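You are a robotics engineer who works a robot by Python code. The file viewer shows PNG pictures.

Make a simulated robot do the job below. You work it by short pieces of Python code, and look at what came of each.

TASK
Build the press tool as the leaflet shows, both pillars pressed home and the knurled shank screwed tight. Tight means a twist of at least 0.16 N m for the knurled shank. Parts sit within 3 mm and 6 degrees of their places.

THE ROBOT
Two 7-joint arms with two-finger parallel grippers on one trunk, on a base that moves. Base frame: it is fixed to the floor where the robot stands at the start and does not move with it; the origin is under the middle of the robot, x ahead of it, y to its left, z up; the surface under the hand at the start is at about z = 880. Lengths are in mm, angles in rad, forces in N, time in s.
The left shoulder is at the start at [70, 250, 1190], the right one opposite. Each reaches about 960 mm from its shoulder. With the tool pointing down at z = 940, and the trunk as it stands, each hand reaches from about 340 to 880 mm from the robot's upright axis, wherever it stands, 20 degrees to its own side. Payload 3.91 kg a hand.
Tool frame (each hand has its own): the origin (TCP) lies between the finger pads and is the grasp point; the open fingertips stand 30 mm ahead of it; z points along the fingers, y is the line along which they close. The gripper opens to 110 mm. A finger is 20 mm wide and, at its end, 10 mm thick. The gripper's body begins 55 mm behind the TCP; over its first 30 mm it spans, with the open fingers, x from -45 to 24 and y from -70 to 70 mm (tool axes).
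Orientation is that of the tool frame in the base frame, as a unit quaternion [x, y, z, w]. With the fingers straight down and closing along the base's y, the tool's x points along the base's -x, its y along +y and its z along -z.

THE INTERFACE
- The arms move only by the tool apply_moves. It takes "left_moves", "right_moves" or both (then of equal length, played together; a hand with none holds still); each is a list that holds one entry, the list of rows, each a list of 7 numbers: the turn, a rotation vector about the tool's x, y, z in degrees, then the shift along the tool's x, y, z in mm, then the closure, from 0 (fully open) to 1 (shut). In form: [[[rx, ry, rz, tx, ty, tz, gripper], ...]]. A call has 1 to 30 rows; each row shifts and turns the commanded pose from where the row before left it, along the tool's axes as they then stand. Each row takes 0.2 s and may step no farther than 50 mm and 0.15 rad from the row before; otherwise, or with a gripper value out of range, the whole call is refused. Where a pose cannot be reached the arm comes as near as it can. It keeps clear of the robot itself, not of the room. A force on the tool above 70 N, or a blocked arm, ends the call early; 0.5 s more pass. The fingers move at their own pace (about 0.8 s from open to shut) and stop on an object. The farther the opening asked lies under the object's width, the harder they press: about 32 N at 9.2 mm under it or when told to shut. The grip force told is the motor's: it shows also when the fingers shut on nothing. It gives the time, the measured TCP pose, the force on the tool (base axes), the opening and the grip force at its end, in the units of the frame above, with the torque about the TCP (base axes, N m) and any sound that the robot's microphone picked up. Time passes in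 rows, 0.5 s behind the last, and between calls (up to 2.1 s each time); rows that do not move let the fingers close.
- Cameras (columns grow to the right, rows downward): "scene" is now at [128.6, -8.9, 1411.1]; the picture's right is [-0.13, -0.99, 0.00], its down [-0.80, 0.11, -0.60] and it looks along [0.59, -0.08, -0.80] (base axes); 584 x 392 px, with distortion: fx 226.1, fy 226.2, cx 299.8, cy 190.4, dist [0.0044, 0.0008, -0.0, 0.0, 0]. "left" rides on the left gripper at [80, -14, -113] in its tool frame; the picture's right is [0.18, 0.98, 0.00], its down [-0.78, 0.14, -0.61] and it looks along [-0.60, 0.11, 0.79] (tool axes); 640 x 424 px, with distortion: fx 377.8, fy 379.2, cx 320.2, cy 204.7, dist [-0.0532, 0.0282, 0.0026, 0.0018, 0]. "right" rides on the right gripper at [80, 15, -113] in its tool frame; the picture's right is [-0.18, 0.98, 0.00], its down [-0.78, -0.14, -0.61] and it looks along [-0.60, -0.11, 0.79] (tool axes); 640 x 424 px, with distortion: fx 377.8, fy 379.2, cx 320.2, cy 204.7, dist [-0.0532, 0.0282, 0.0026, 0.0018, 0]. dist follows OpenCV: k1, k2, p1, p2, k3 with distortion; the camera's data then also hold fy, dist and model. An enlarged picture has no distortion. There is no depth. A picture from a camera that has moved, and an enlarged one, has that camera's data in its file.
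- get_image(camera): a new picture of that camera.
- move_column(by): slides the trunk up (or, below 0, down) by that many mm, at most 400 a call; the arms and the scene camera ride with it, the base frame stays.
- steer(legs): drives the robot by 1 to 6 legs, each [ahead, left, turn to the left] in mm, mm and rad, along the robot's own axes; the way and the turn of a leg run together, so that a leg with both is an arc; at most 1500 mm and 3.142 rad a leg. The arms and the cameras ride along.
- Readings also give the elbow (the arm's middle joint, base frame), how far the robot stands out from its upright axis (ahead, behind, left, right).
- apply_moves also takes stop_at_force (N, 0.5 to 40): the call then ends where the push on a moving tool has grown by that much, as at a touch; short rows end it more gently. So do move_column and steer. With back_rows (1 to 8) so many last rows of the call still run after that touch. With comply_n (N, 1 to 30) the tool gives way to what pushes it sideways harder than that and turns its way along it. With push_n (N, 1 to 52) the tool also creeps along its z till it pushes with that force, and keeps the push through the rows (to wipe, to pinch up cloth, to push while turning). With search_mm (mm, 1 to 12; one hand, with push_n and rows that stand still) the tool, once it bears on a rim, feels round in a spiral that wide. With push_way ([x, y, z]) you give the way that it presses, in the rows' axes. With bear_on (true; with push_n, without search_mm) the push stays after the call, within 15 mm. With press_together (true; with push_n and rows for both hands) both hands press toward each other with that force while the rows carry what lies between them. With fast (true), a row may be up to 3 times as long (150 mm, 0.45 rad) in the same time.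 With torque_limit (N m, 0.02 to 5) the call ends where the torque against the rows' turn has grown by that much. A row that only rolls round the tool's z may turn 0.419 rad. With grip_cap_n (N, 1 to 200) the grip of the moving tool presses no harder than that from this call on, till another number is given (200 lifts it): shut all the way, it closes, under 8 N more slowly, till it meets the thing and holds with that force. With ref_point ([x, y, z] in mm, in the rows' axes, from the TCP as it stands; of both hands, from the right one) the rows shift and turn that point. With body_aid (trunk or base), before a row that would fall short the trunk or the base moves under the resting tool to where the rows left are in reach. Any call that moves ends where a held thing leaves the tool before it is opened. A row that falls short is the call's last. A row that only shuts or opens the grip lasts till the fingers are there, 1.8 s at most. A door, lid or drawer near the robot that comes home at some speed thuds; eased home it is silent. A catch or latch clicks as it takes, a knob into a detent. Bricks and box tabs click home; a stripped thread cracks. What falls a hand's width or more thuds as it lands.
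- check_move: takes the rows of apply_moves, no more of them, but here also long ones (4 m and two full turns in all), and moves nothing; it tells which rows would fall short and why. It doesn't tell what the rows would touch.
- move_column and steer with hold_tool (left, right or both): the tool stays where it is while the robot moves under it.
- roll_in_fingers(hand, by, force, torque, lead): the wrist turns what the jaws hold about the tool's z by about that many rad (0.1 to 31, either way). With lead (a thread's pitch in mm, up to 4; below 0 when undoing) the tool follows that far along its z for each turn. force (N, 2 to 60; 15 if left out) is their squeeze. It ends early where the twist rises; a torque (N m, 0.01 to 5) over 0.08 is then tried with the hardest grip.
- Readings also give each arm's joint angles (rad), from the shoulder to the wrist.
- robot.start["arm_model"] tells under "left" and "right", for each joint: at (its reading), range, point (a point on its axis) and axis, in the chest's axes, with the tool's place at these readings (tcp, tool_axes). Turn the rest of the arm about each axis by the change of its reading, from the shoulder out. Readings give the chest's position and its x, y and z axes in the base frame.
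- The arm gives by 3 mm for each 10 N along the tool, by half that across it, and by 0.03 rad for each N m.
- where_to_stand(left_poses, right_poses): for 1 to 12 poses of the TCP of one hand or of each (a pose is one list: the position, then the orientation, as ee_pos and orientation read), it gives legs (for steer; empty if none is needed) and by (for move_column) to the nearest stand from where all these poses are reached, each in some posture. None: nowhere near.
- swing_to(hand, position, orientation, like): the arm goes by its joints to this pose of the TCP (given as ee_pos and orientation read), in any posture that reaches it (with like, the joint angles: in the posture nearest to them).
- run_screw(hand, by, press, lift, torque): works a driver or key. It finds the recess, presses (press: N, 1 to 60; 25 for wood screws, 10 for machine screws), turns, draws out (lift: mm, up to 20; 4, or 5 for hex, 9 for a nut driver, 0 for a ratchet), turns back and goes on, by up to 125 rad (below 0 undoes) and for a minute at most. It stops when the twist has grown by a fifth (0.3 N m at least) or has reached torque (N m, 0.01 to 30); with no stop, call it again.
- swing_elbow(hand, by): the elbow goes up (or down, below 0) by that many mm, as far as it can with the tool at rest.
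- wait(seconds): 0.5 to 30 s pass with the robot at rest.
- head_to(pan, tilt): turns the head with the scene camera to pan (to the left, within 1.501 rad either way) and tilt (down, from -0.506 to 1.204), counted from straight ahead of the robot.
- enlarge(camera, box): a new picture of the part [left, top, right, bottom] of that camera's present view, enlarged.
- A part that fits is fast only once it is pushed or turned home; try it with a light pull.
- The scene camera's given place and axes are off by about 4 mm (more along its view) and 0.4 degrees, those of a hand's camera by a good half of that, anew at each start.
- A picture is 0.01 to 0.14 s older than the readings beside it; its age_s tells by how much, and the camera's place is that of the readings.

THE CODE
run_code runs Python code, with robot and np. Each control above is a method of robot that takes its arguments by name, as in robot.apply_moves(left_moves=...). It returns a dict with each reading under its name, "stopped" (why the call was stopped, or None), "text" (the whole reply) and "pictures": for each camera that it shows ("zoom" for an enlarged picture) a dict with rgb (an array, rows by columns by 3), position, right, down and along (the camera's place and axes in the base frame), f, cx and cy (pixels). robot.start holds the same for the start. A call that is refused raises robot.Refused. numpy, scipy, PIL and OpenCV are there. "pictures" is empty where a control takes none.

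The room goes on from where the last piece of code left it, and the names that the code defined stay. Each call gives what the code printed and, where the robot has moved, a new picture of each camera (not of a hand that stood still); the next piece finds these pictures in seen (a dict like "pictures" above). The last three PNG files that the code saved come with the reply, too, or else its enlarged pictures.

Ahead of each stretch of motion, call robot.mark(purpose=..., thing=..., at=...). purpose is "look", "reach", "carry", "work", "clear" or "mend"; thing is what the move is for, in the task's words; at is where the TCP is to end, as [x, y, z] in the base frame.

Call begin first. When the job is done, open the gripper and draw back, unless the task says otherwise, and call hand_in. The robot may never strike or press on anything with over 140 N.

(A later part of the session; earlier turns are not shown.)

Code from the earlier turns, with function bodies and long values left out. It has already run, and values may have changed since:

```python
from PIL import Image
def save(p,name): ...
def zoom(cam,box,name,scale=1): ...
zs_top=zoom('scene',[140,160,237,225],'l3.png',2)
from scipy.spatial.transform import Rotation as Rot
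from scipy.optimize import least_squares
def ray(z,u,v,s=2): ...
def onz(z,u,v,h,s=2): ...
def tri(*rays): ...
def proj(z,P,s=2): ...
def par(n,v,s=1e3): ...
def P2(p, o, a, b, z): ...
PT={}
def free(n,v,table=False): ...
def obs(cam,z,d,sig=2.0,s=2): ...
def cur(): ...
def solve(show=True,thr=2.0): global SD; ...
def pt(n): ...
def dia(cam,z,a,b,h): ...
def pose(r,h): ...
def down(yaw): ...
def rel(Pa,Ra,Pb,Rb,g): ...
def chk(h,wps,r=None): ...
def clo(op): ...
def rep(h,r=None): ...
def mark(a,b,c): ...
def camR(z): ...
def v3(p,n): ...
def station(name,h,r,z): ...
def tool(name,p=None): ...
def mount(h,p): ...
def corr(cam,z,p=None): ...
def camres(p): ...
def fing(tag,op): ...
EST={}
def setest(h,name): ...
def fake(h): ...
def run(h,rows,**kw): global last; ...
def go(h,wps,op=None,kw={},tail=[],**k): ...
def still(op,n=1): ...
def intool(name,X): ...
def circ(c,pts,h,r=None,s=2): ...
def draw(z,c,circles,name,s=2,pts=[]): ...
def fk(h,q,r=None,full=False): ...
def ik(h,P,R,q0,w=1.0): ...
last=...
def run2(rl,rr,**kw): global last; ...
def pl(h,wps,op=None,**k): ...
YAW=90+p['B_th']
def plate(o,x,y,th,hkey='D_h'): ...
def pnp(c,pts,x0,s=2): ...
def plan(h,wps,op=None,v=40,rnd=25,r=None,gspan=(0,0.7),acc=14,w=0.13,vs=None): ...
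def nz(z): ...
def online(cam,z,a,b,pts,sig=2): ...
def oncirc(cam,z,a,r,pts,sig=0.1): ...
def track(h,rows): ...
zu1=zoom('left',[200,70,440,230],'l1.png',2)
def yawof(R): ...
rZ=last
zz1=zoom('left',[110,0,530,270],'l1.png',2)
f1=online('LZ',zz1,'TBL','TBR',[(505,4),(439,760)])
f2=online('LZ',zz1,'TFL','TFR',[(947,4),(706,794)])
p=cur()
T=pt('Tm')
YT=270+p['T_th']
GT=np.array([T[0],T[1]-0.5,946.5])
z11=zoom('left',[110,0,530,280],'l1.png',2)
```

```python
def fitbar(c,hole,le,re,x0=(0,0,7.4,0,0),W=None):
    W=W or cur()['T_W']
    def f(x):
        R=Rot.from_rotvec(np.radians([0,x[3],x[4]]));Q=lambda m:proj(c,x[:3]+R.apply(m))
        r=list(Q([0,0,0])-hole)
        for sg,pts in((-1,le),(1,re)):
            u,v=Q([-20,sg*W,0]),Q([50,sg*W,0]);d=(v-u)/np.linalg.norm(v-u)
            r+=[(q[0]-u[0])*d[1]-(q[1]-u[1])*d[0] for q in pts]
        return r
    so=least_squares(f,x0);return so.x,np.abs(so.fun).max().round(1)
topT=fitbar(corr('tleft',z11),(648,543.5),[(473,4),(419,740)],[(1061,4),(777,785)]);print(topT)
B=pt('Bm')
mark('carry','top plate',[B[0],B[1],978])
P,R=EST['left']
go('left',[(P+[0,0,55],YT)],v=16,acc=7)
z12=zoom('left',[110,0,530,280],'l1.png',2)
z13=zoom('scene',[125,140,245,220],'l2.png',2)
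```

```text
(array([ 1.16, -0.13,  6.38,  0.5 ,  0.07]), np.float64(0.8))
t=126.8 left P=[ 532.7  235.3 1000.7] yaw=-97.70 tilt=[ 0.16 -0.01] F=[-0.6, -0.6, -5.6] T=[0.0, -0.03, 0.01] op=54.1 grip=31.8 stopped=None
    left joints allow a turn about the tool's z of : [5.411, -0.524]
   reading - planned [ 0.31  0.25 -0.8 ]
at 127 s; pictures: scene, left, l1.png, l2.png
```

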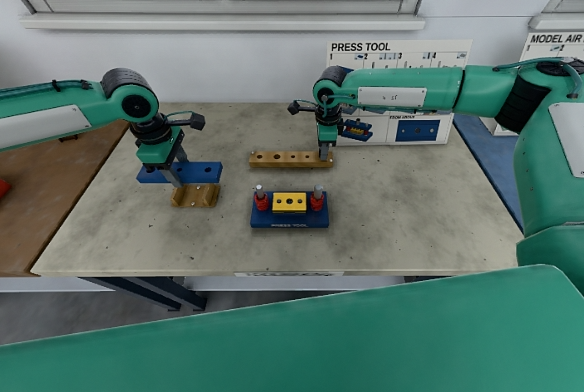

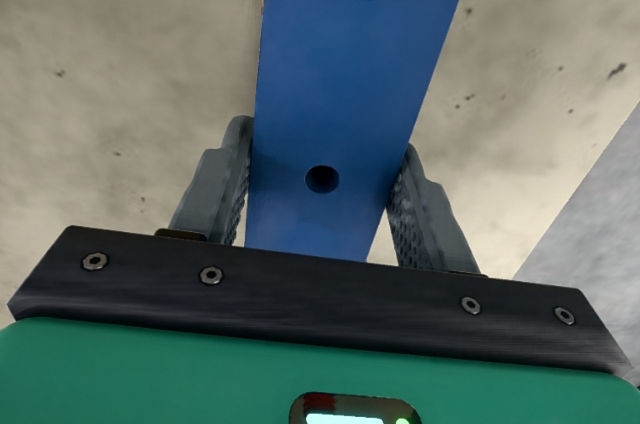

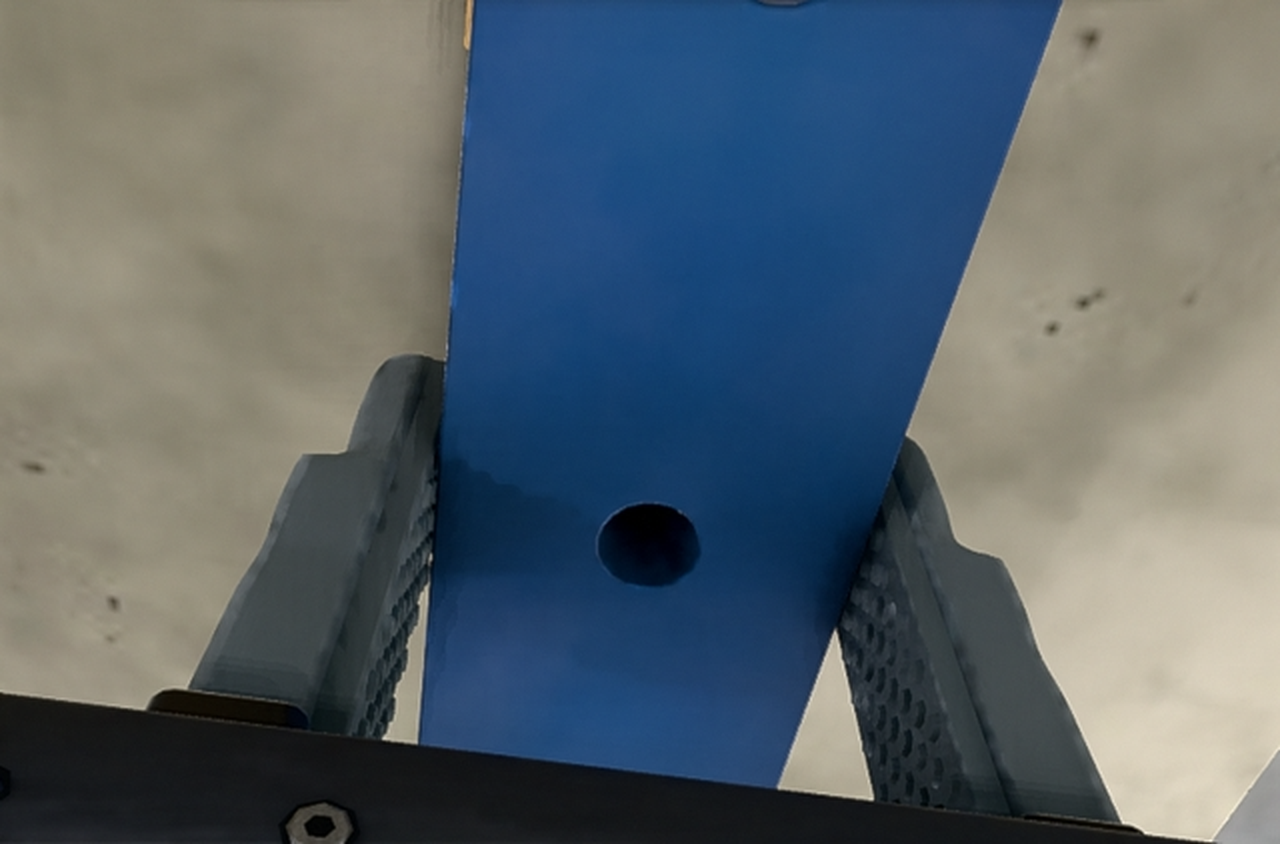

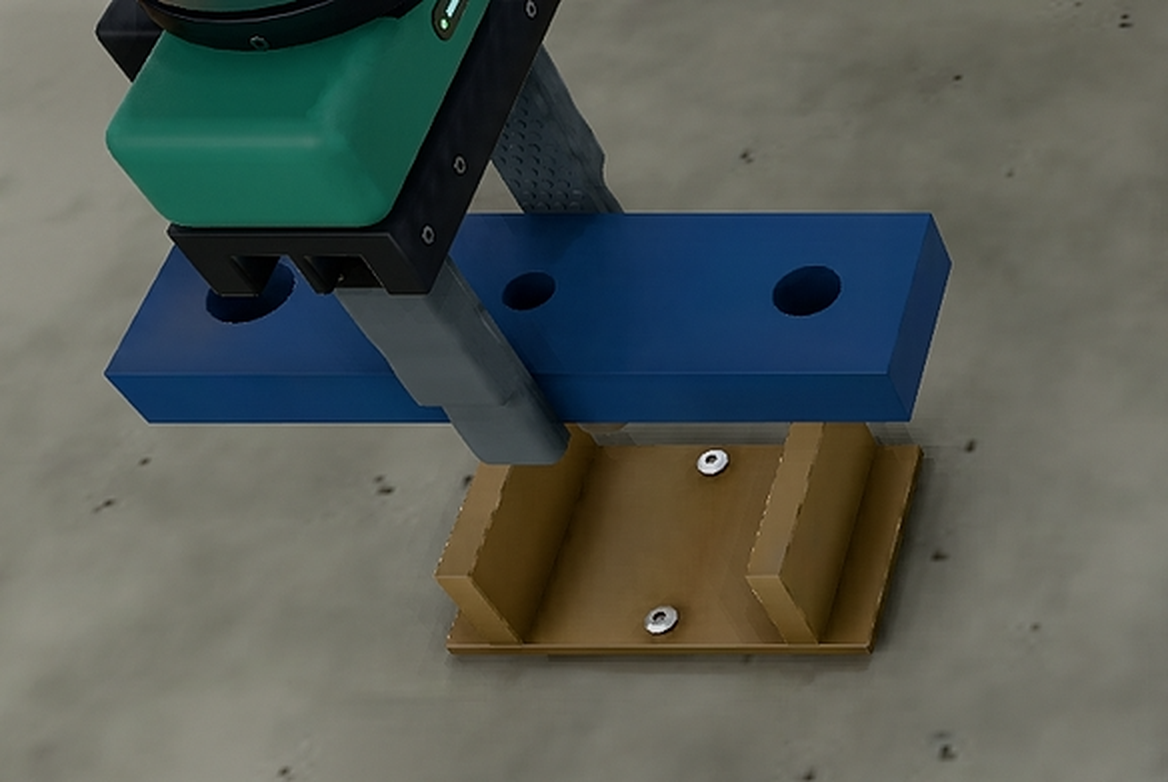

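```python
P,R=EST['left'];off=down(YAW).apply([0.9,-0.1,0])
hovT=np.array([B[0],B[1],pt('PLt')[2]+8+26.3])-off;print(hovT)
rows=pl('left',[([530,215,1075],YT-35),([495,95,1090],YT-125),(hovT+[0,0,55],YAW),(hovT,YAW)],v=40,vs=[34,40,36,15],rnd=[35,55,22],w=0.14)
print(len(rows),robot.check_move(left_moves=[rows[:30]])['text'])
run('left',rows+still(0,1))
```

```text
[ 446.77  -26.39 1026.36]
29 every row is in reach
t=133.8 left P=[ 447.6  -26.8 1026.5] yaw=82.46 tilt=[-0.09 -0.08] F=[0.2, -1.1, -6.2] T=[-0.02, 0.02, -0.03] op=54.1 grip=32.2 stopped=None
    left joints allow a turn about the tool's z of : [2.967, -3.84]
   reading - planned [ 0.83 -0.41  0.14]
at 134 s; pictures: scene, left
```

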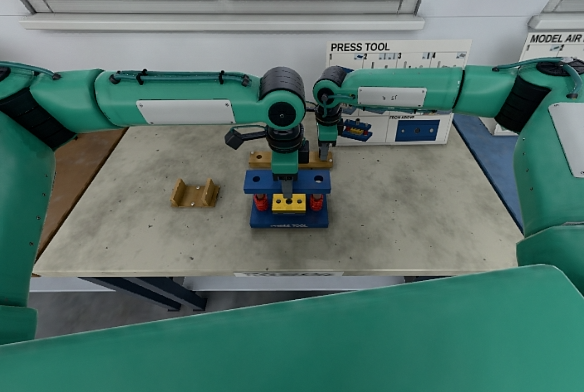

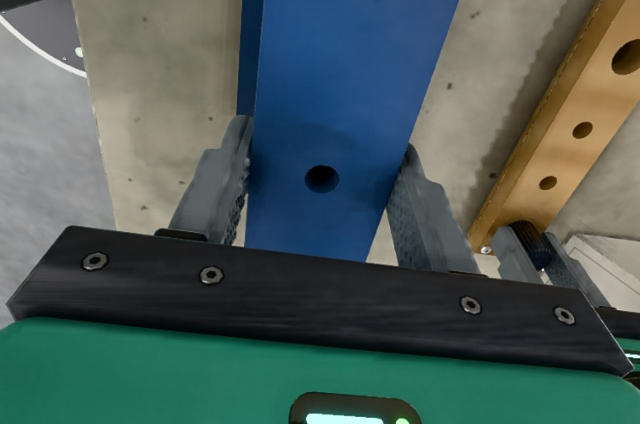

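```python
r2=last
z21=zoom('left',[110,0,530,280],'l1.png',2)
z22=zoom('left',[0,0,640,300],'l2.png',2)
z23=zoom('scene',[230,150,350,235],'l3.png',2)
```

```text
at 134 s; pictures: l1.png, l2.png, l3.png
```

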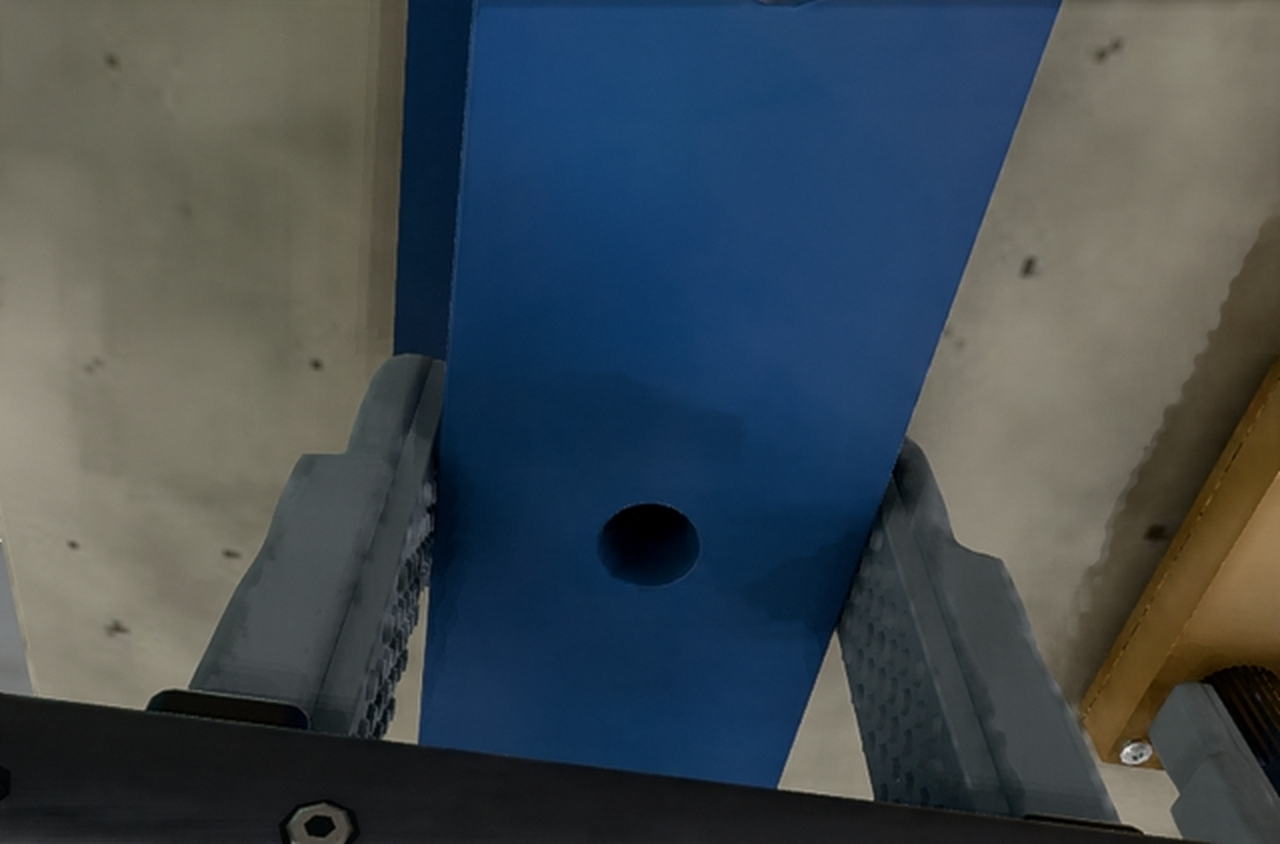

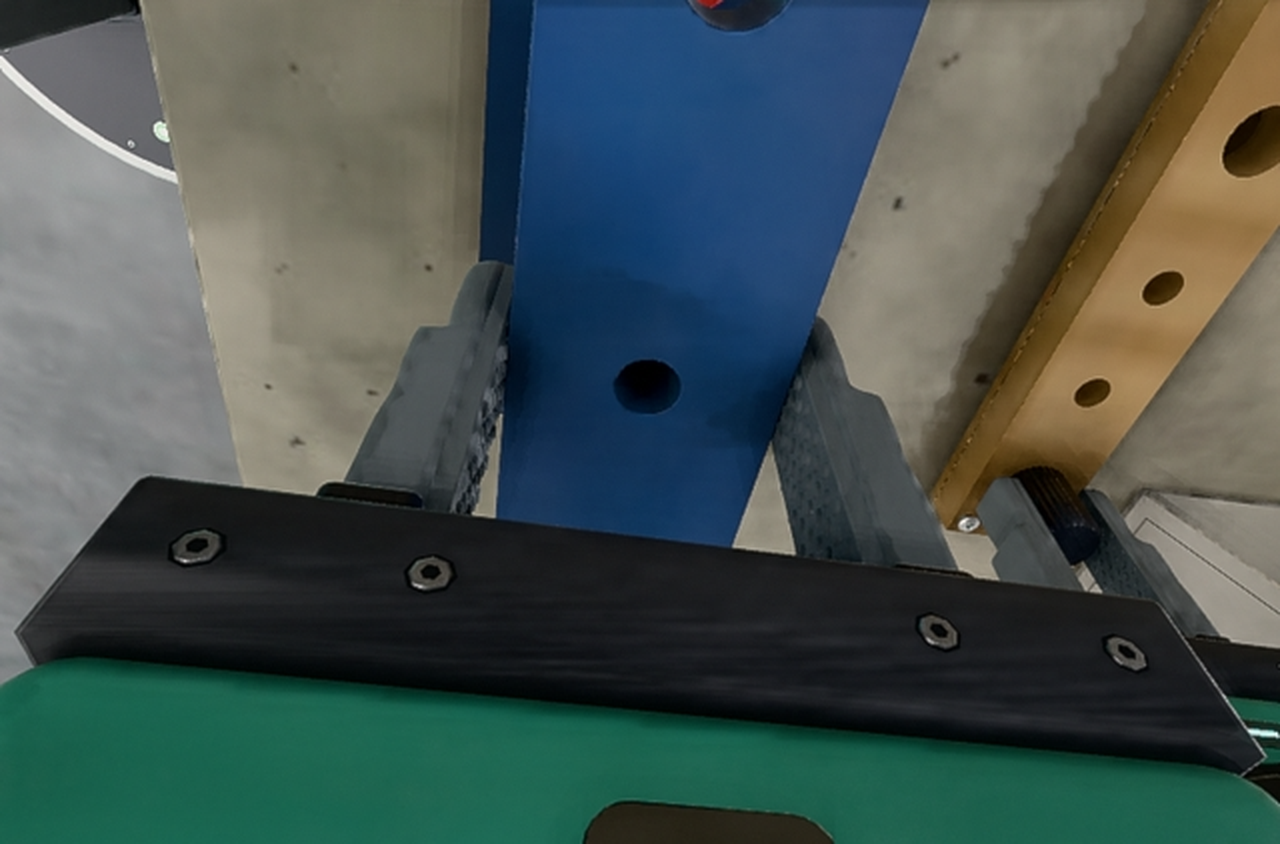

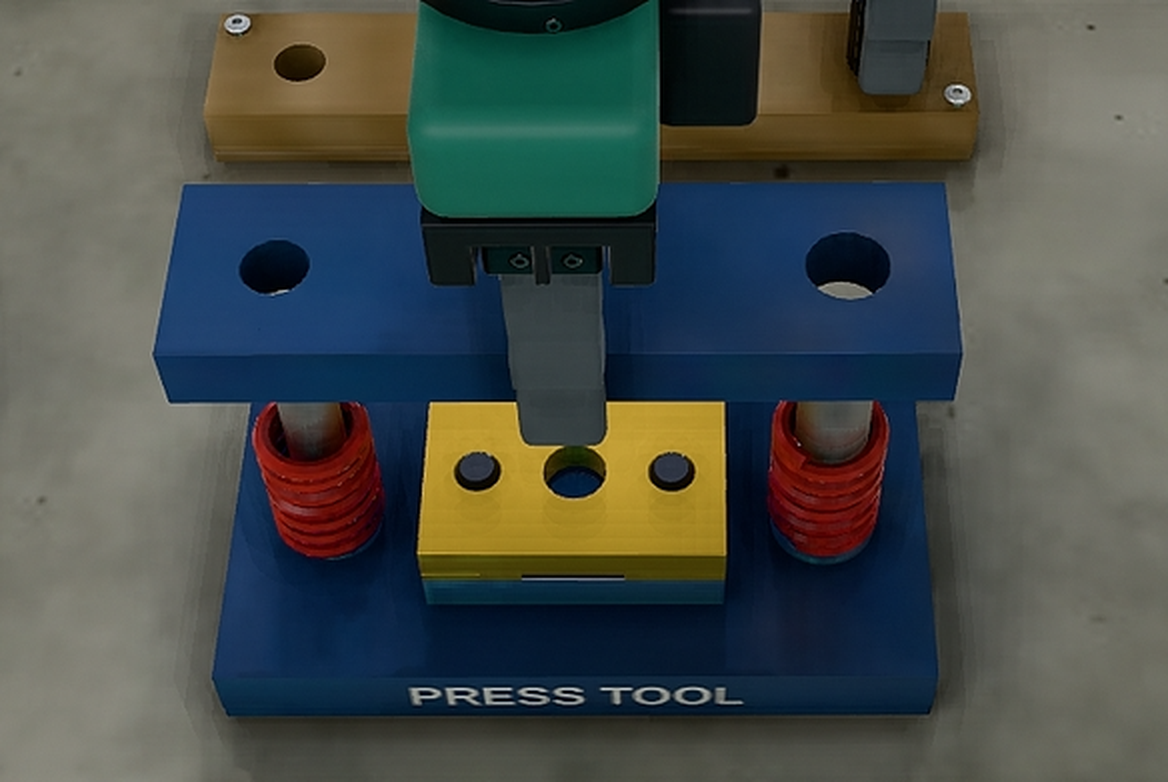

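```python
station('L2','left',r2,z21)
obs('L2',z21,dict(spC=(1029,267),scrR=(1135,751)),2);obs('L2',z22,dict(d1h=(1163,288),d2h=(1092,393)),2)
f1=online('L2',z21,'BFL','BFR',[(408,4),(393,350)])
solve(False);p=cur()
topT=fitbar(corr('tleft',z21),(648.5,544),[(473,4),(419,740)],[(1061,4),(777,785)]);print(topT)
print(tool('L2')[0],EST['left'][0],yawof(tool('L2')[1]),np.degrees(tool('L2')[1].as_matrix()[:2,2]),intool('L2',pt('PLt')),intool('L2',pt('PRt')),np.array(f1(p)))
def fitscene(z,d):
    c0=corr('scene',z)
    def mk(x):
        M=(Rot.from_rotvec(np.radians(x[3:]))*camR(c0)).as_matrix();o=dict(c0);o.update(position=c0['position']+x[:3],right=M[:,0],down=M[:,1],along=M[:,2]);return o
    so=least_squares(lambda x:np.r_[np.concatenate([(proj(mk(x),pt(n))-uv)/1.0 for n,uv in d.items()]),x[:3]/1.5,x[3:]/0.15],np.zeros(6))
    print('scene fit',so.x,np.abs(so.fun[:-6]).max().round(1));return mk(so.x)
cs=fitscene(z23,dict(BFL=(213,676),BFR=(939,675),BFLb=(227,715),BFRb=(929,714),HFL=(418,554),HFR=(726,555),DLt=(477,467),DRt=(671,467),RFL=(204,115),RFR=(978,114),scrL=(237,23),scrR=(957,93),spB=(781,173)))
def fittop(cs,pts,z0):
    def f(x):
        R=Rot.from_euler('z',x[3]+p['B_th'],degrees=True)*Rot.from_euler('x',x[4],degrees=True);C=P2(p,'B',x[0],x[1],x[2])
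        return np.r_[np.concatenate([proj(cs,C+R.apply([m[1],m[0],m[2]]))-np.array(uv) for m,uv in pts]),(x[2]-z0)/0.7]
    so=least_squares(f,[0,0,z0,0,0]);return so.x,np.abs(so.fun).max().round(1)
TL,TW,TH=p['T_L'],p['T_W'],p['T_h']
print('a,b,z,yaw,tilt',fittop(cs,[((TL,-TW,0),(153,354)),((-TL,-TW,0),(962,353)),((-TL,TW,0),(945,183)),((TL,TW,0),(184,184)),((70,0,0),(274,267)),((-70,0,0),(848,266)),((TL,-TW,-TH),(169,403)),((-TL,-TW,-TH),(955,401))],tool('L2')[0][2]-6.8))
```

```text
rms 0.4115752003271708
  big LX PLc [-0.47  6.11]
(array([ 1.12, -0.12,  6.34,  0.48,  0.06]), np.float64(0.4))
[ 447.88  -26.08 1026.6 ] [ 446.77  -26.39 1026.36] 82.48757097880339 [-0.08 -0.2 ] [70.59 -0.92 34.31] [-69.45  -1.33  34.81] [0.03 0.1 ]
scene fit [-1.28 -0.49  0.29  0.02 -0.07  0.02] 2.4
a,b,z,yaw,tilt (array([  -0.2 ,   -0.09, 1020.62,   -0.05,   -0.  ]), np.float64(1.3))
at 134 s; pictures: none, as the robot has not moved
```

```python
run('left',[[0,0,0,-0.1,-0.4,3.5,1]]+[[0,0,0,0,0,4.6,1]]*11,stop_at_force=12)
```

```text
t=136.9 left P=[447.2 -26.  980.8] yaw=82.46 tilt=[-0.01 -0.16] F=[2.2, -2.5, -5.5] T=[-0.05, 0.03, -0.02] op=54.1 grip=31.8 stopped=stopped in row 12 (left hand): the force on the tool changed by as much as was asked; the commanded pose now lies on the row's line, as far along as the tool got
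    left joints allow a turn about the tool's z of : [2.967, -2.967]
    stopped in row 12 (left hand) : the force on the tool changed by as much as was asked; the commanded pose now lies on the row's line, as far along as the tool got
   reading - planned [0.84 0.43 8.54]
at 137 s; pictures: scene, left
```

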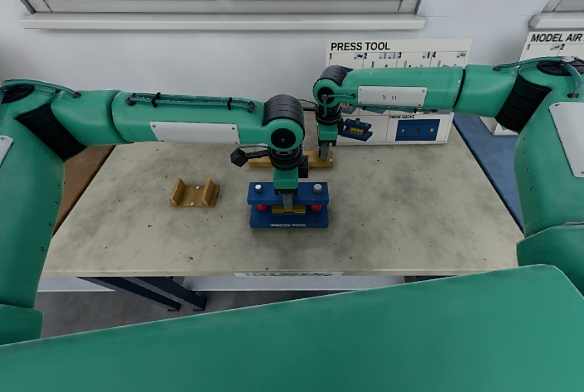

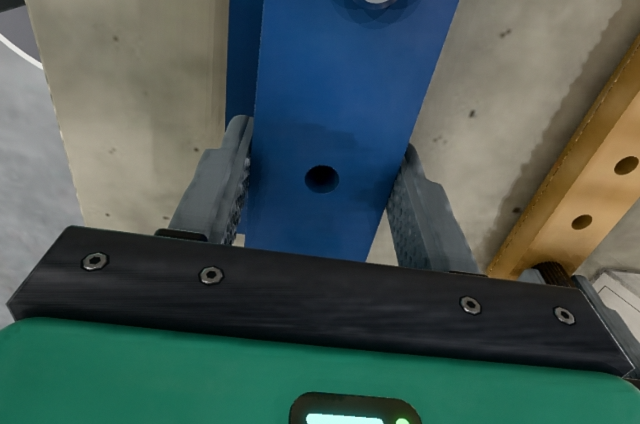

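```python
r3=last
z31=zoom('left',[0,0,640,300],'l1.png',2)
z33=zoom('scene',[230,150,350,235],'l3.png',2)
```

```text
at 137 s; pictures: l1.png, l3.png
```

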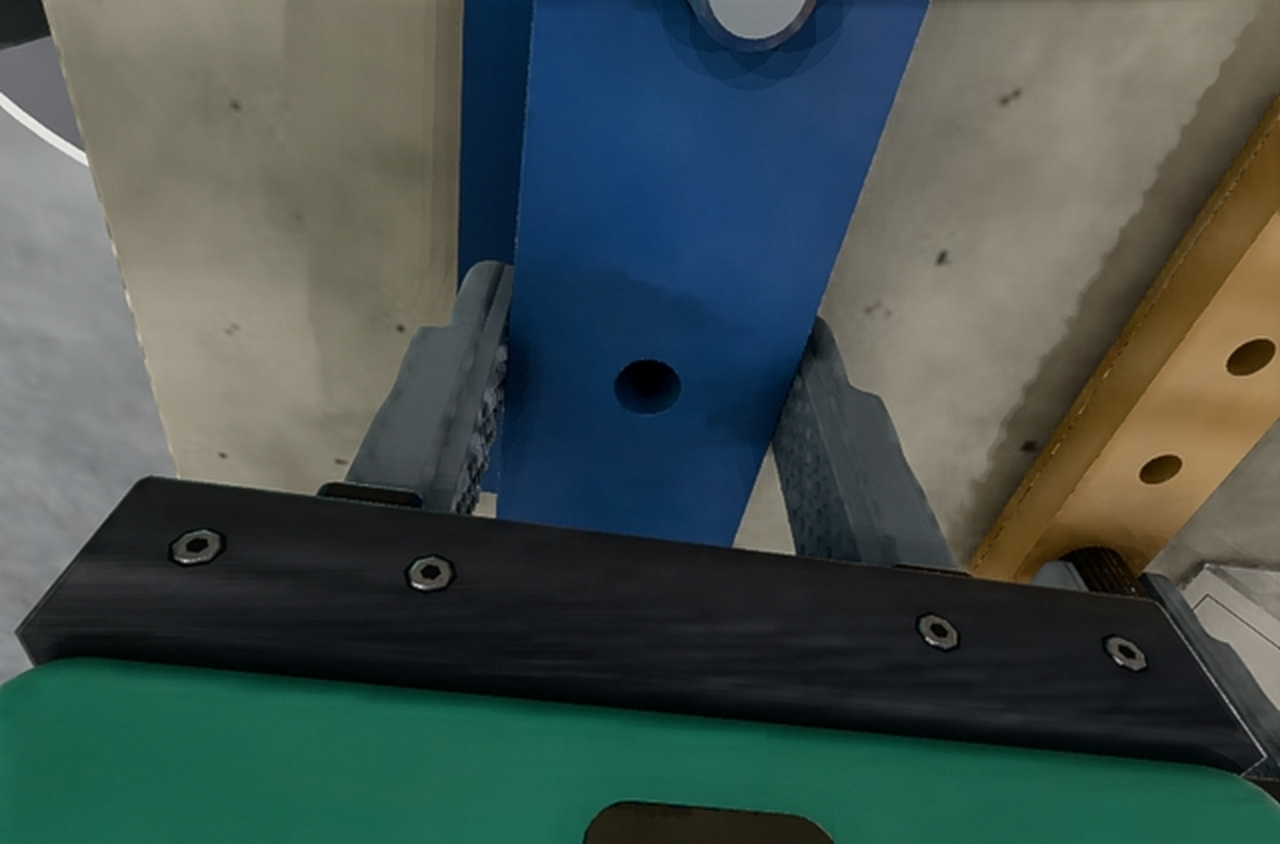

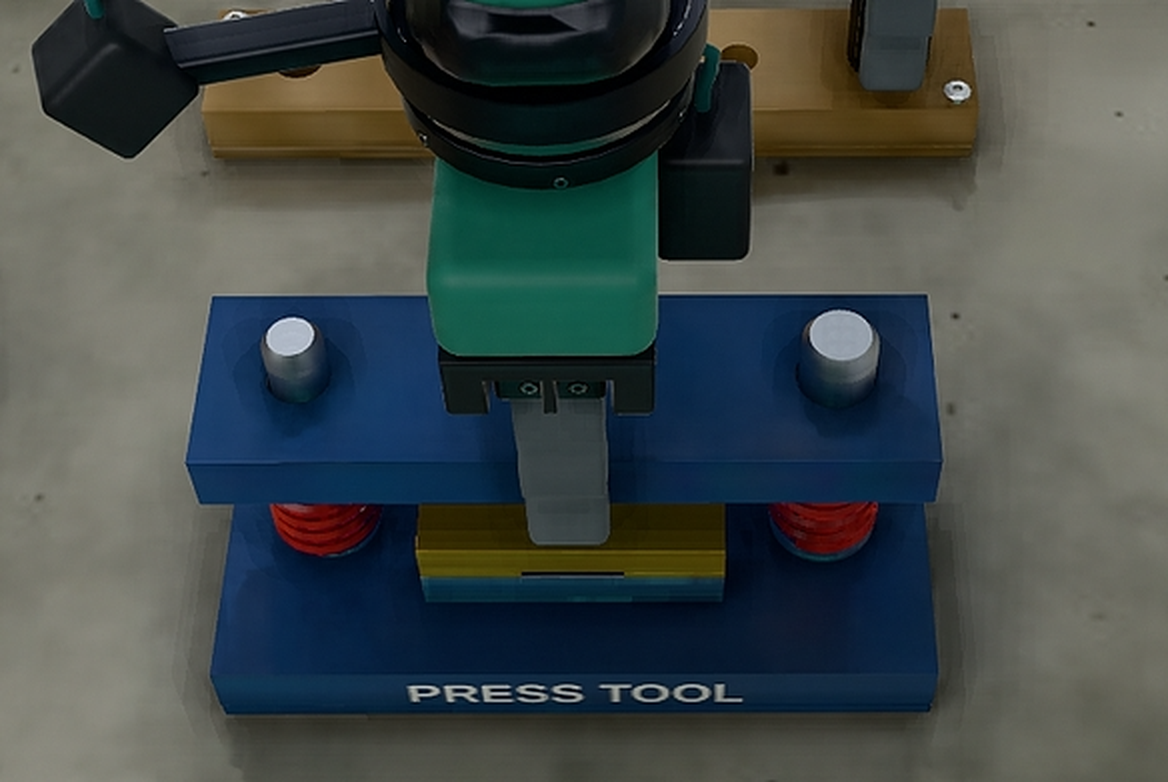

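```python
cs=corr('scene',zs_top);T=pt('Tm');zb=p['T_z']-p['T_h']
for L in (22,24,26,28,30,32,34):
    C=np.array([T[0],T[1],zb-L]);us=np.array([proj(cs,C+[7*np.cos(a),7*np.sin(a),0]) for a in np.linspace(0,6.28,60)]);print(L,us[us[:,1].argmax()])
Image.fromarray(zs_top['rgb']).crop((280,190,370,240)).resize((1080,600),Image.LANCZOS).save('l1.png')
cs=fitscene(z33,dict(BFL=(211,673),BFR=(939,673),BFLb=(226,712),BFRb=(929,712),HFL=(416,550),HFR=(726,550),PLt=(290,336),PRt=(841,335),RFL=(202,111),RFR=(978,110),scrR=(957,90),spB=(781,169)))
print('a,b,z,yaw,tilt',fittop(cs,[((TL,-TW,0),(186,463)),((-TL,-TW,0),(943,462)),((-TL,TW,0),(927,295)),((TL,TW,0),(212,296)),((TL,-TW,-TH),(200,503)),((-TL,-TW,-TH),(936,502))],974))
ct=corr('tleft',zu1)
for h in (5,6,7,8): print(h,onz(ct,490,432,h),onz(ct,520,488,h))
```

```text
22 [642.38 413.6 ]
24 [645.63 418.56]
26 [648.88 423.49]
28 [652.1 428.4]
30 [655.31 433.29]
32 [658.5  438.15]
34 [661.68 442.99]
scene fit [-0.69  0.15  1.11 -0.04  0.03  0.03] 2.7
a,b,z,yaw,tilt (array([ -0.05,  -1.38, 975.21,   0.29,   0.45]), np.float64(1.7))
5 [ 11.57 -13.01   5.  ] [  7.61 -10.45   5.  ]
6 [ 10.99 -13.     6.  ] [  7.   -10.42   6.  ]
7 [ 10.41 -12.99   7.  ] [  6.38 -10.38   7.  ]
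8 [  9.83 -12.97   8.  ] [  5.77 -10.34   8.  ]
at 137 s; pictures: l1.png
```

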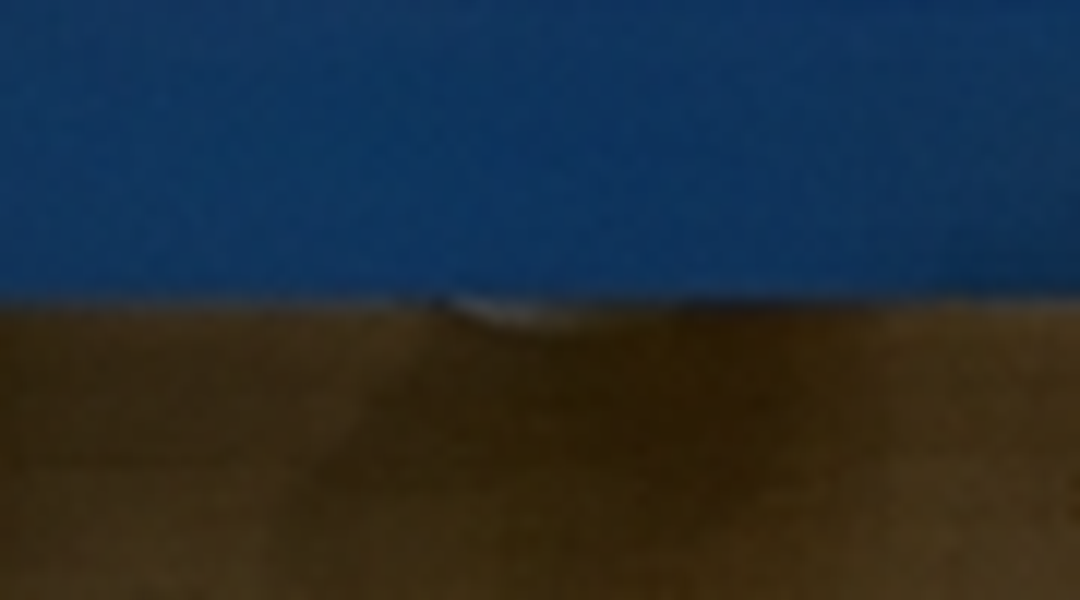

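```python
EST['left']=(np.array([446.9,-26.3,980.5]),down(YAW))
run('left',[[0,0,0,0,0,1.6,1]]+still(0,1)+still(76,1))
P,R=EST['left']
mark('clear','top plate',[490,290,1075])
rl=pl('left',[([P[0],P[1],1070],YAW),([490,290,1075],YAW)],v=44,vs=[28,44],rnd=40)
go('left',[([P[0],P[1],1070],YAW),([490,290,1075],YAW)],v=44,vs=[28,44],rnd=40)
YS=YAW+140;Pr,Rr=EST['right'];shoff=np.array([-1.1,-0.05,0])
hovK=np.array([B[0],B[1],974+37.8+22])-down(YS).apply(shoff)
rr=pl('right',[(Pr+[0,0,45],YAW),([560,-108,1062],YAW+55),(hovK+[0,0,28],YS),(hovK,YS)],v=40,vs=[22,40,40,14],rnd=[18,45,16],w=0.145)
print(len(rr),robot.check_move(right_moves=[rr[:30]])['text'])
z41=zoom('scene',[230,150,350,235],'l1.png',2)
```

```text
t=137.7 left P=[446.  -24.5 979. ] yaw=82.46 tilt=[-0.09 -0.08] F=[0.8, -0.1, 0.2] T=[0.0, 0.0, 0.02] op=76.0 grip=0.0 stopped=None
    left_mean force : [0.9, -0.6, -0.27]
    right_mean force : [0.05, 0.05, 0.34]
    left joints allow a turn about the tool's z of : [2.967, -2.967]
   reading - planned [-0.9  1.8  0.1]
t=141.5 left P=[ 489.8  290.2 1073.6] yaw=82.46 tilt=[-0.1  -0.24] F=[-0.3, -0.9, -0.5] T=[0.02, -0.04, 0.02] op=76.0 grip=0.0 stopped=None
    left joints allow a turn about the tool's z of : [2.269, -3.665]
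   reading - planned [-0.2  0.2 -1.4]
24 every row is in reach
at 142 s; pictures: scene, left, l1.png
```

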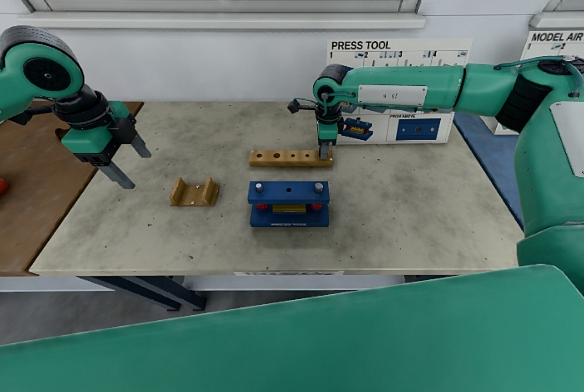

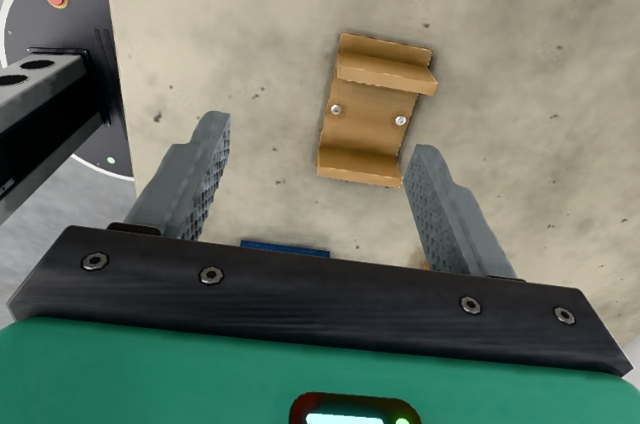

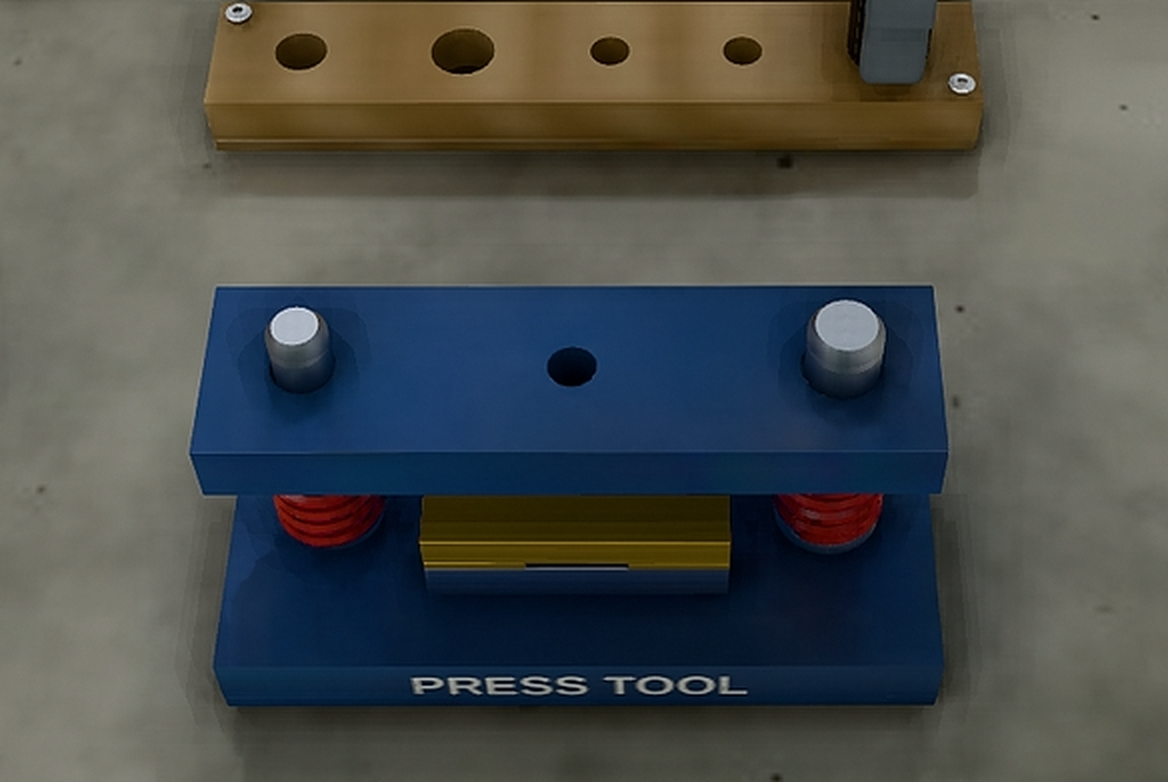

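```python
cs=fitscene(z41,dict(BFL=(213,667),BFR=(945,666),BFLb=(227,705),BFRb=(935,704),HFL=(419,542),HFR=(732,542),PLt=(294,326),PRt=(846,325),RFL=(204,103),RFR=(984,102),scrR=(962,83),scrL=(238,12),spB=(785,161),d1h=(609,50),d2h=(742,50)))
ft=fittop(cs,[((TL,-TW,0),(189,453)),((-TL,-TW,0),(948,452)),((-TL,TW,0),(933,286)),((TL,TW,0),(216,287)),((0,0,0),(571.5,366.5)),((TL,-TW,-TH),(203,494)),((-TL,-TW,-TH),(942,493))],972.5);print('a,b,z,yaw,tilt',ft)
print([onz(cs,571.5,366.5,h)-[B[0],B[1],0] for h in (971,972,973,974)])
mark('carry','knurled shank',[B[0],B[1],1011])
run('right',rr+still(0,1))
```

```text
scene fit [-0.13 -0.28  0.13  0.02  0.01 -0.01] 3.0
a,b,z,yaw,tilt (array([  0.15,  -0.57, 974.15,  -0.04,   0.  ]), np.float64(2.4))
[array([  1.92,   0.18, 971.  ]), array([  1.18,   0.22, 972.  ]), array([  0.44,   0.25, 973.  ]), array([ -0.29,   0.29, 974.  ])]
t=146.9 right P=[ 445.9  -26.  1033.8] yaw=-137.55 tilt=[0.32 0.12] F=[0.2, 0.3, -1.6] T=[0.0, -0.04, 0.01] op=27.3 grip=32.0 stopped=None
    right joints allow a turn about the tool's z of : [5.934, -0.698]
   reading - planned [-0.04  0.18  0.  ]
at 147 s; pictures: scene, right
```

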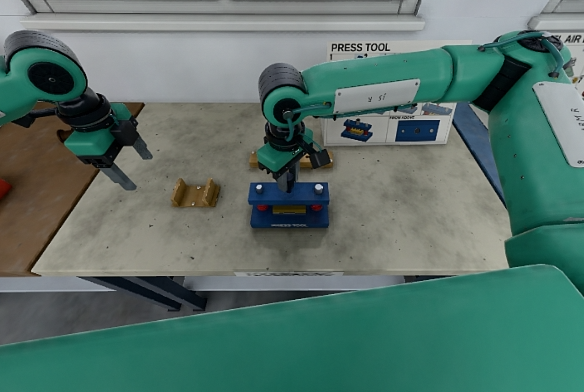

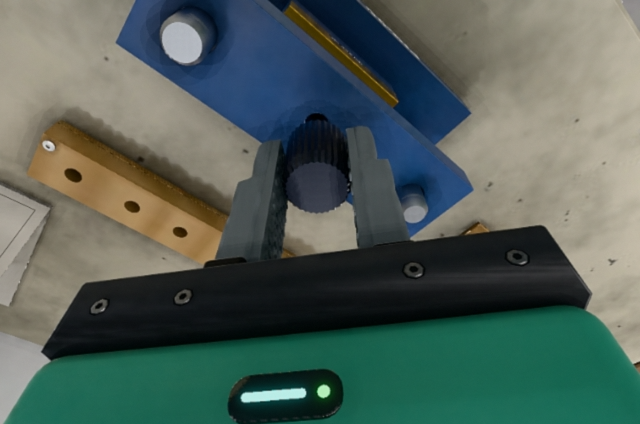

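```python
r5=last
z51=zoom('right',[240,70,400,225],'l1.png',2)
z52=zoom('right',[0,0,640,300],'l2.png',2)
z53=zoom('scene',[240,150,340,220],'l3.png',2)
```

```text
at 147 s; pictures: l1.png, l2.png, l3.png
```

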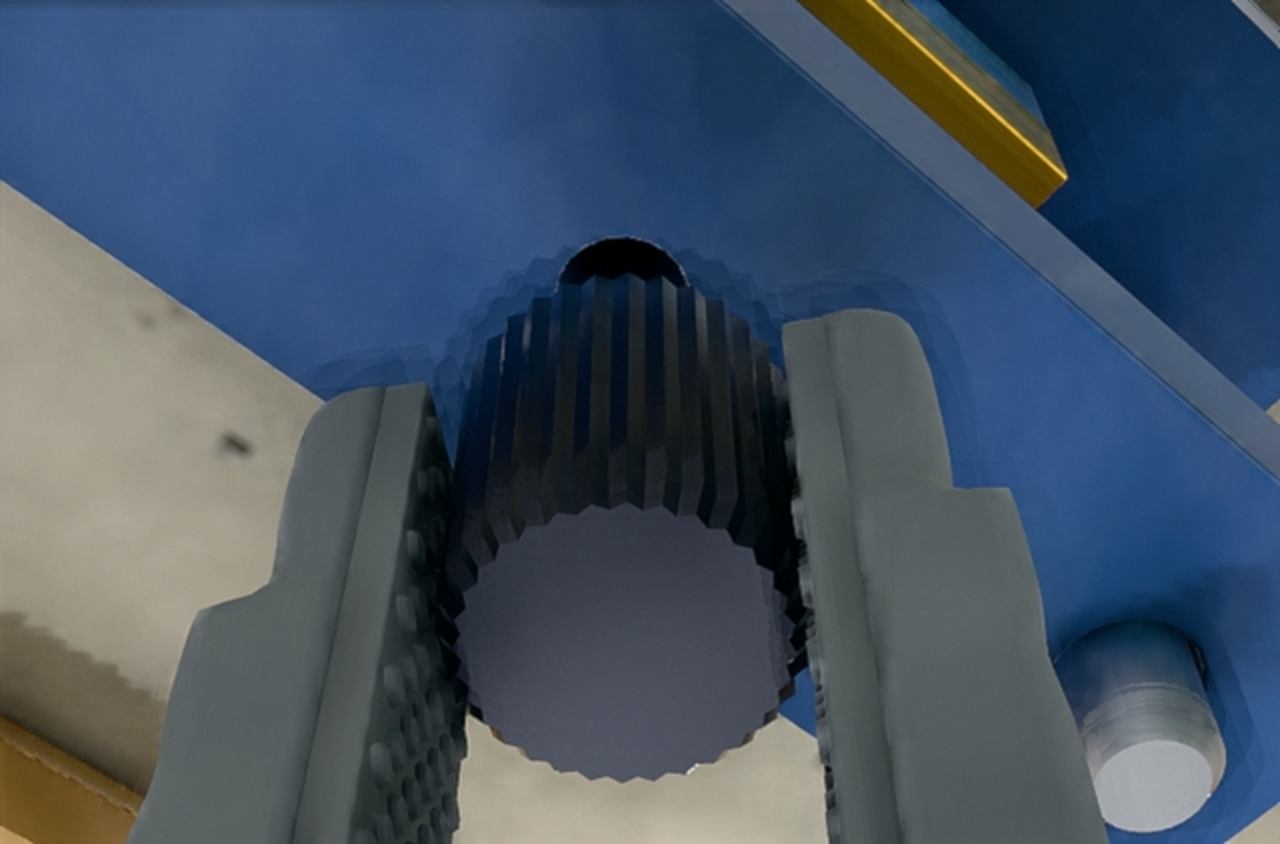

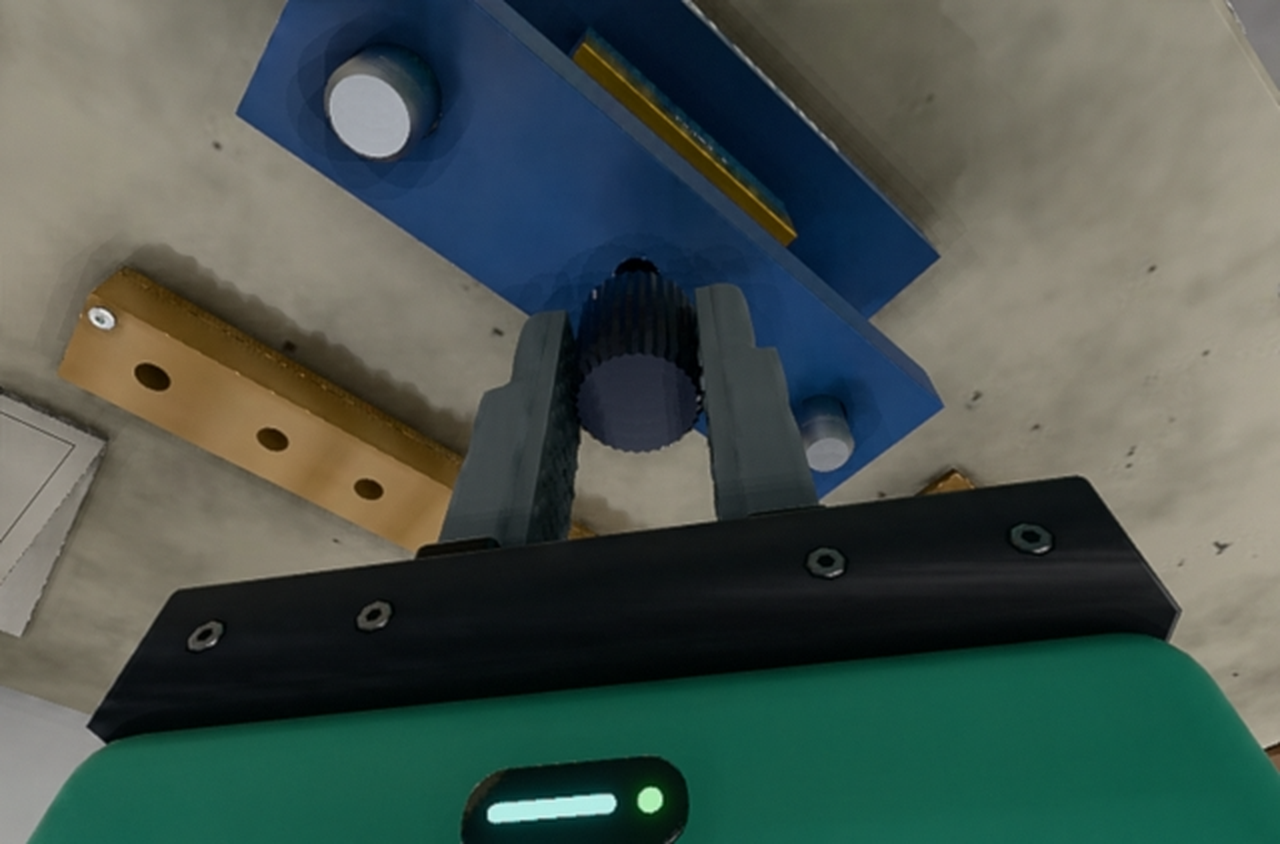

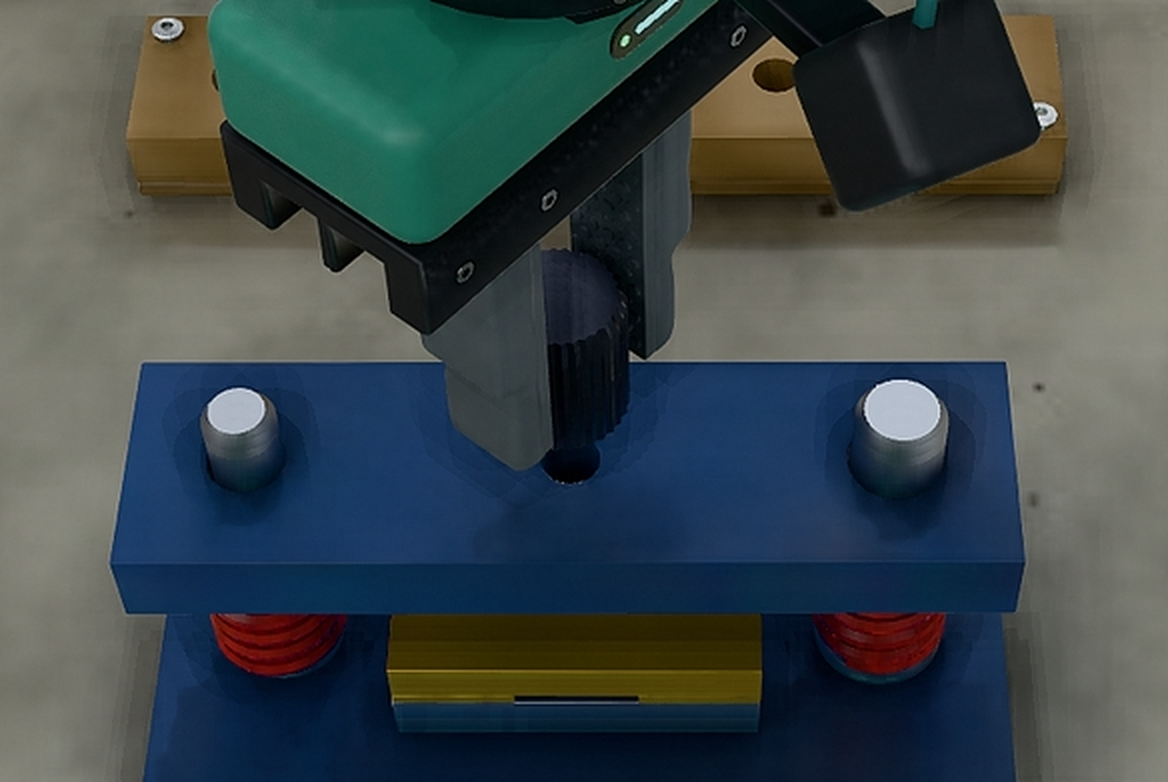

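```python
par('U_a',0,0.4);par('U_b',0,0.4);par('U_z',973.5,2)
for nm,(sa,sb) in dict(FL=(1,-1),FR=(-1,-1),BR=(-1,1),BL=(1,1),m=(0,0)).items():
    PT['U'+nm]=lambda p,sa=sa,sb=sb:P2(p,'B',sa*p['T_L']+p['U_a'],sb*p['T_W']+p['U_b'],p['U_z'])
station('R5','right',r5,z51)
obs('R5',z52,dict(PRt=(367.5,116),UBR=(236,114),UFL=(944,406),BFL=(941,257),d1h=(368.5,489),d2h=(272,439),scrR=(101,318)),1.5)
obs('R5',z51,dict(PLt=(1152,786),spC=(235,444),HFL=(1068,179)),3)
f3=oncirc('R5',z51,'Um',6.25,[(558,286),(575,255),(620,236),(665,251),(688,285)],0.15)
solve(False);p=cur();print(np.array(f3(p)),p['U_a'],p['U_b'],p['U_z'])
print(tool('R5')[0],EST['right'][0],yawof(tool('R5')[1]),np.degrees(tool('R5')[1].as_matrix()[:2,2]),intool('R5',pt('Um')))
ct=corr('tright',z51)
for h in(4,4.6,5.2):print('shank top',h,circ(ct,[(456,635),(492,560),(555,516),(628,504),(712,526),(770,580),(792,655),(765,716),(700,762),(640,780),(560,769),(495,730)],h))
for h in(37,38,39):print('bottom',h,circ(ct,[(490,340),(535,300),(598,277),(630,274),(690,287),(745,322)],h,13.9))
```

```text
rms 0.43664541210721314
  big scene YFRb [-4.17  0.8 ]
  big RK PLc [-1.53  7.97]
  big LX PLc [-0.58  6.22]
  big R5 HFL [-2.29 -5.75]
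[-0.47 -0.22  0.23 -0.28  0.1 ] 0.438319498967511 -0.17665270182620307 973.7074908952557
[ 446.02  -25.11 1033.75] [ 445.94  -26.18 1033.8 ] -137.5444479231383 [0.29 0.16] [-0.14 -0.39 60.05]
shank top 4 (array([-0.56,  0.03, 12.13]), np.float64(0.2))
shank top 4.6 (array([-0.98, -0.05, 12.19]), np.float64(0.2))
shank top 5.2 (array([-1.4 , -0.13, 12.25]), np.float64(0.2))
bottom 37 (array([-0.85, -0.03]), np.float64(0.11))
bottom 38 (array([-1.3 , -0.13]), np.float64(0.09))
bottom 39 (array([-1.74, -0.22]), np.float64(0.08))
at 147 s; pictures: none, as the robot has not moved
```

```python
Pt,Rt=tool('R5');EST['right']=(Pt*0.65+EST['right'][0]*0.35,Rt)
shoff=np.array([-1.15,-0.1,0]);U=pt('Um');homeK=U+[0,0,37.7]-down(YS).apply(shoff);print(homeK)
mark('work','knurled shank',homeK)
go('right',[(homeK+[0,0,17],YS),(homeK+[0,0,1],YS)],v=2.6,acc=2.6,rnd=1.5,kw=dict(stop_at_force=5))
```

```text
[ 445.78  -25.83 1011.41]
t=149.0 right P=[ 445.7  -27.4 1018.6] yaw=-137.55 tilt=[0.39 0.27] F=[-0.4, 0.0, -0.9] T=[0.06, -0.03, -0.01] op=27.3 grip=31.9 stopped=stopped in row 8 (right hand): the force on the tool changed by as much as was asked; the commanded pose now lies on the row's line, as far along as the tool got
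    right joints allow a turn about the tool's z of : [5.236, -0.698]
    stopped in row 8 (right hand) : the force on the tool changed by as much as was asked; the commanded pose now lies on the row's line, as far along as the tool got
   reading - planned [-0.08 -1.57  6.19]
at 149 s; pictures: scene, right
```

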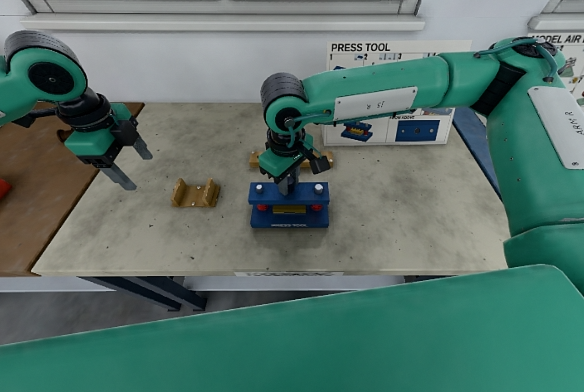

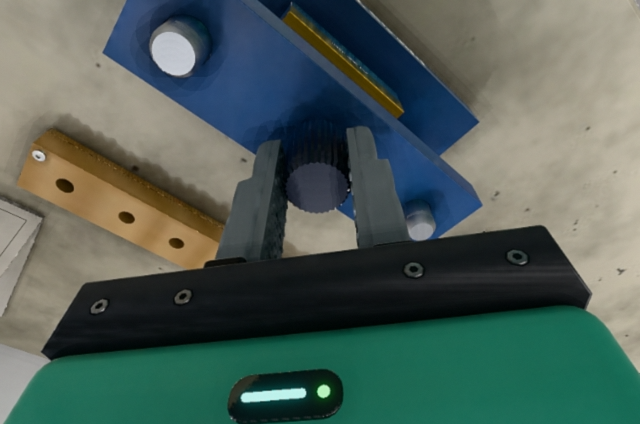

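```python
r6=last
z61=zoom('right',[240,70,400,225],'l1.png',2)
z62=zoom('right',[0,0,640,300],'l2.png',2)
z63=zoom('scene',[255,160,325,210],'l3.png',2)
```

```text
at 149 s; pictures: l1.png, l2.png, l3.png
```

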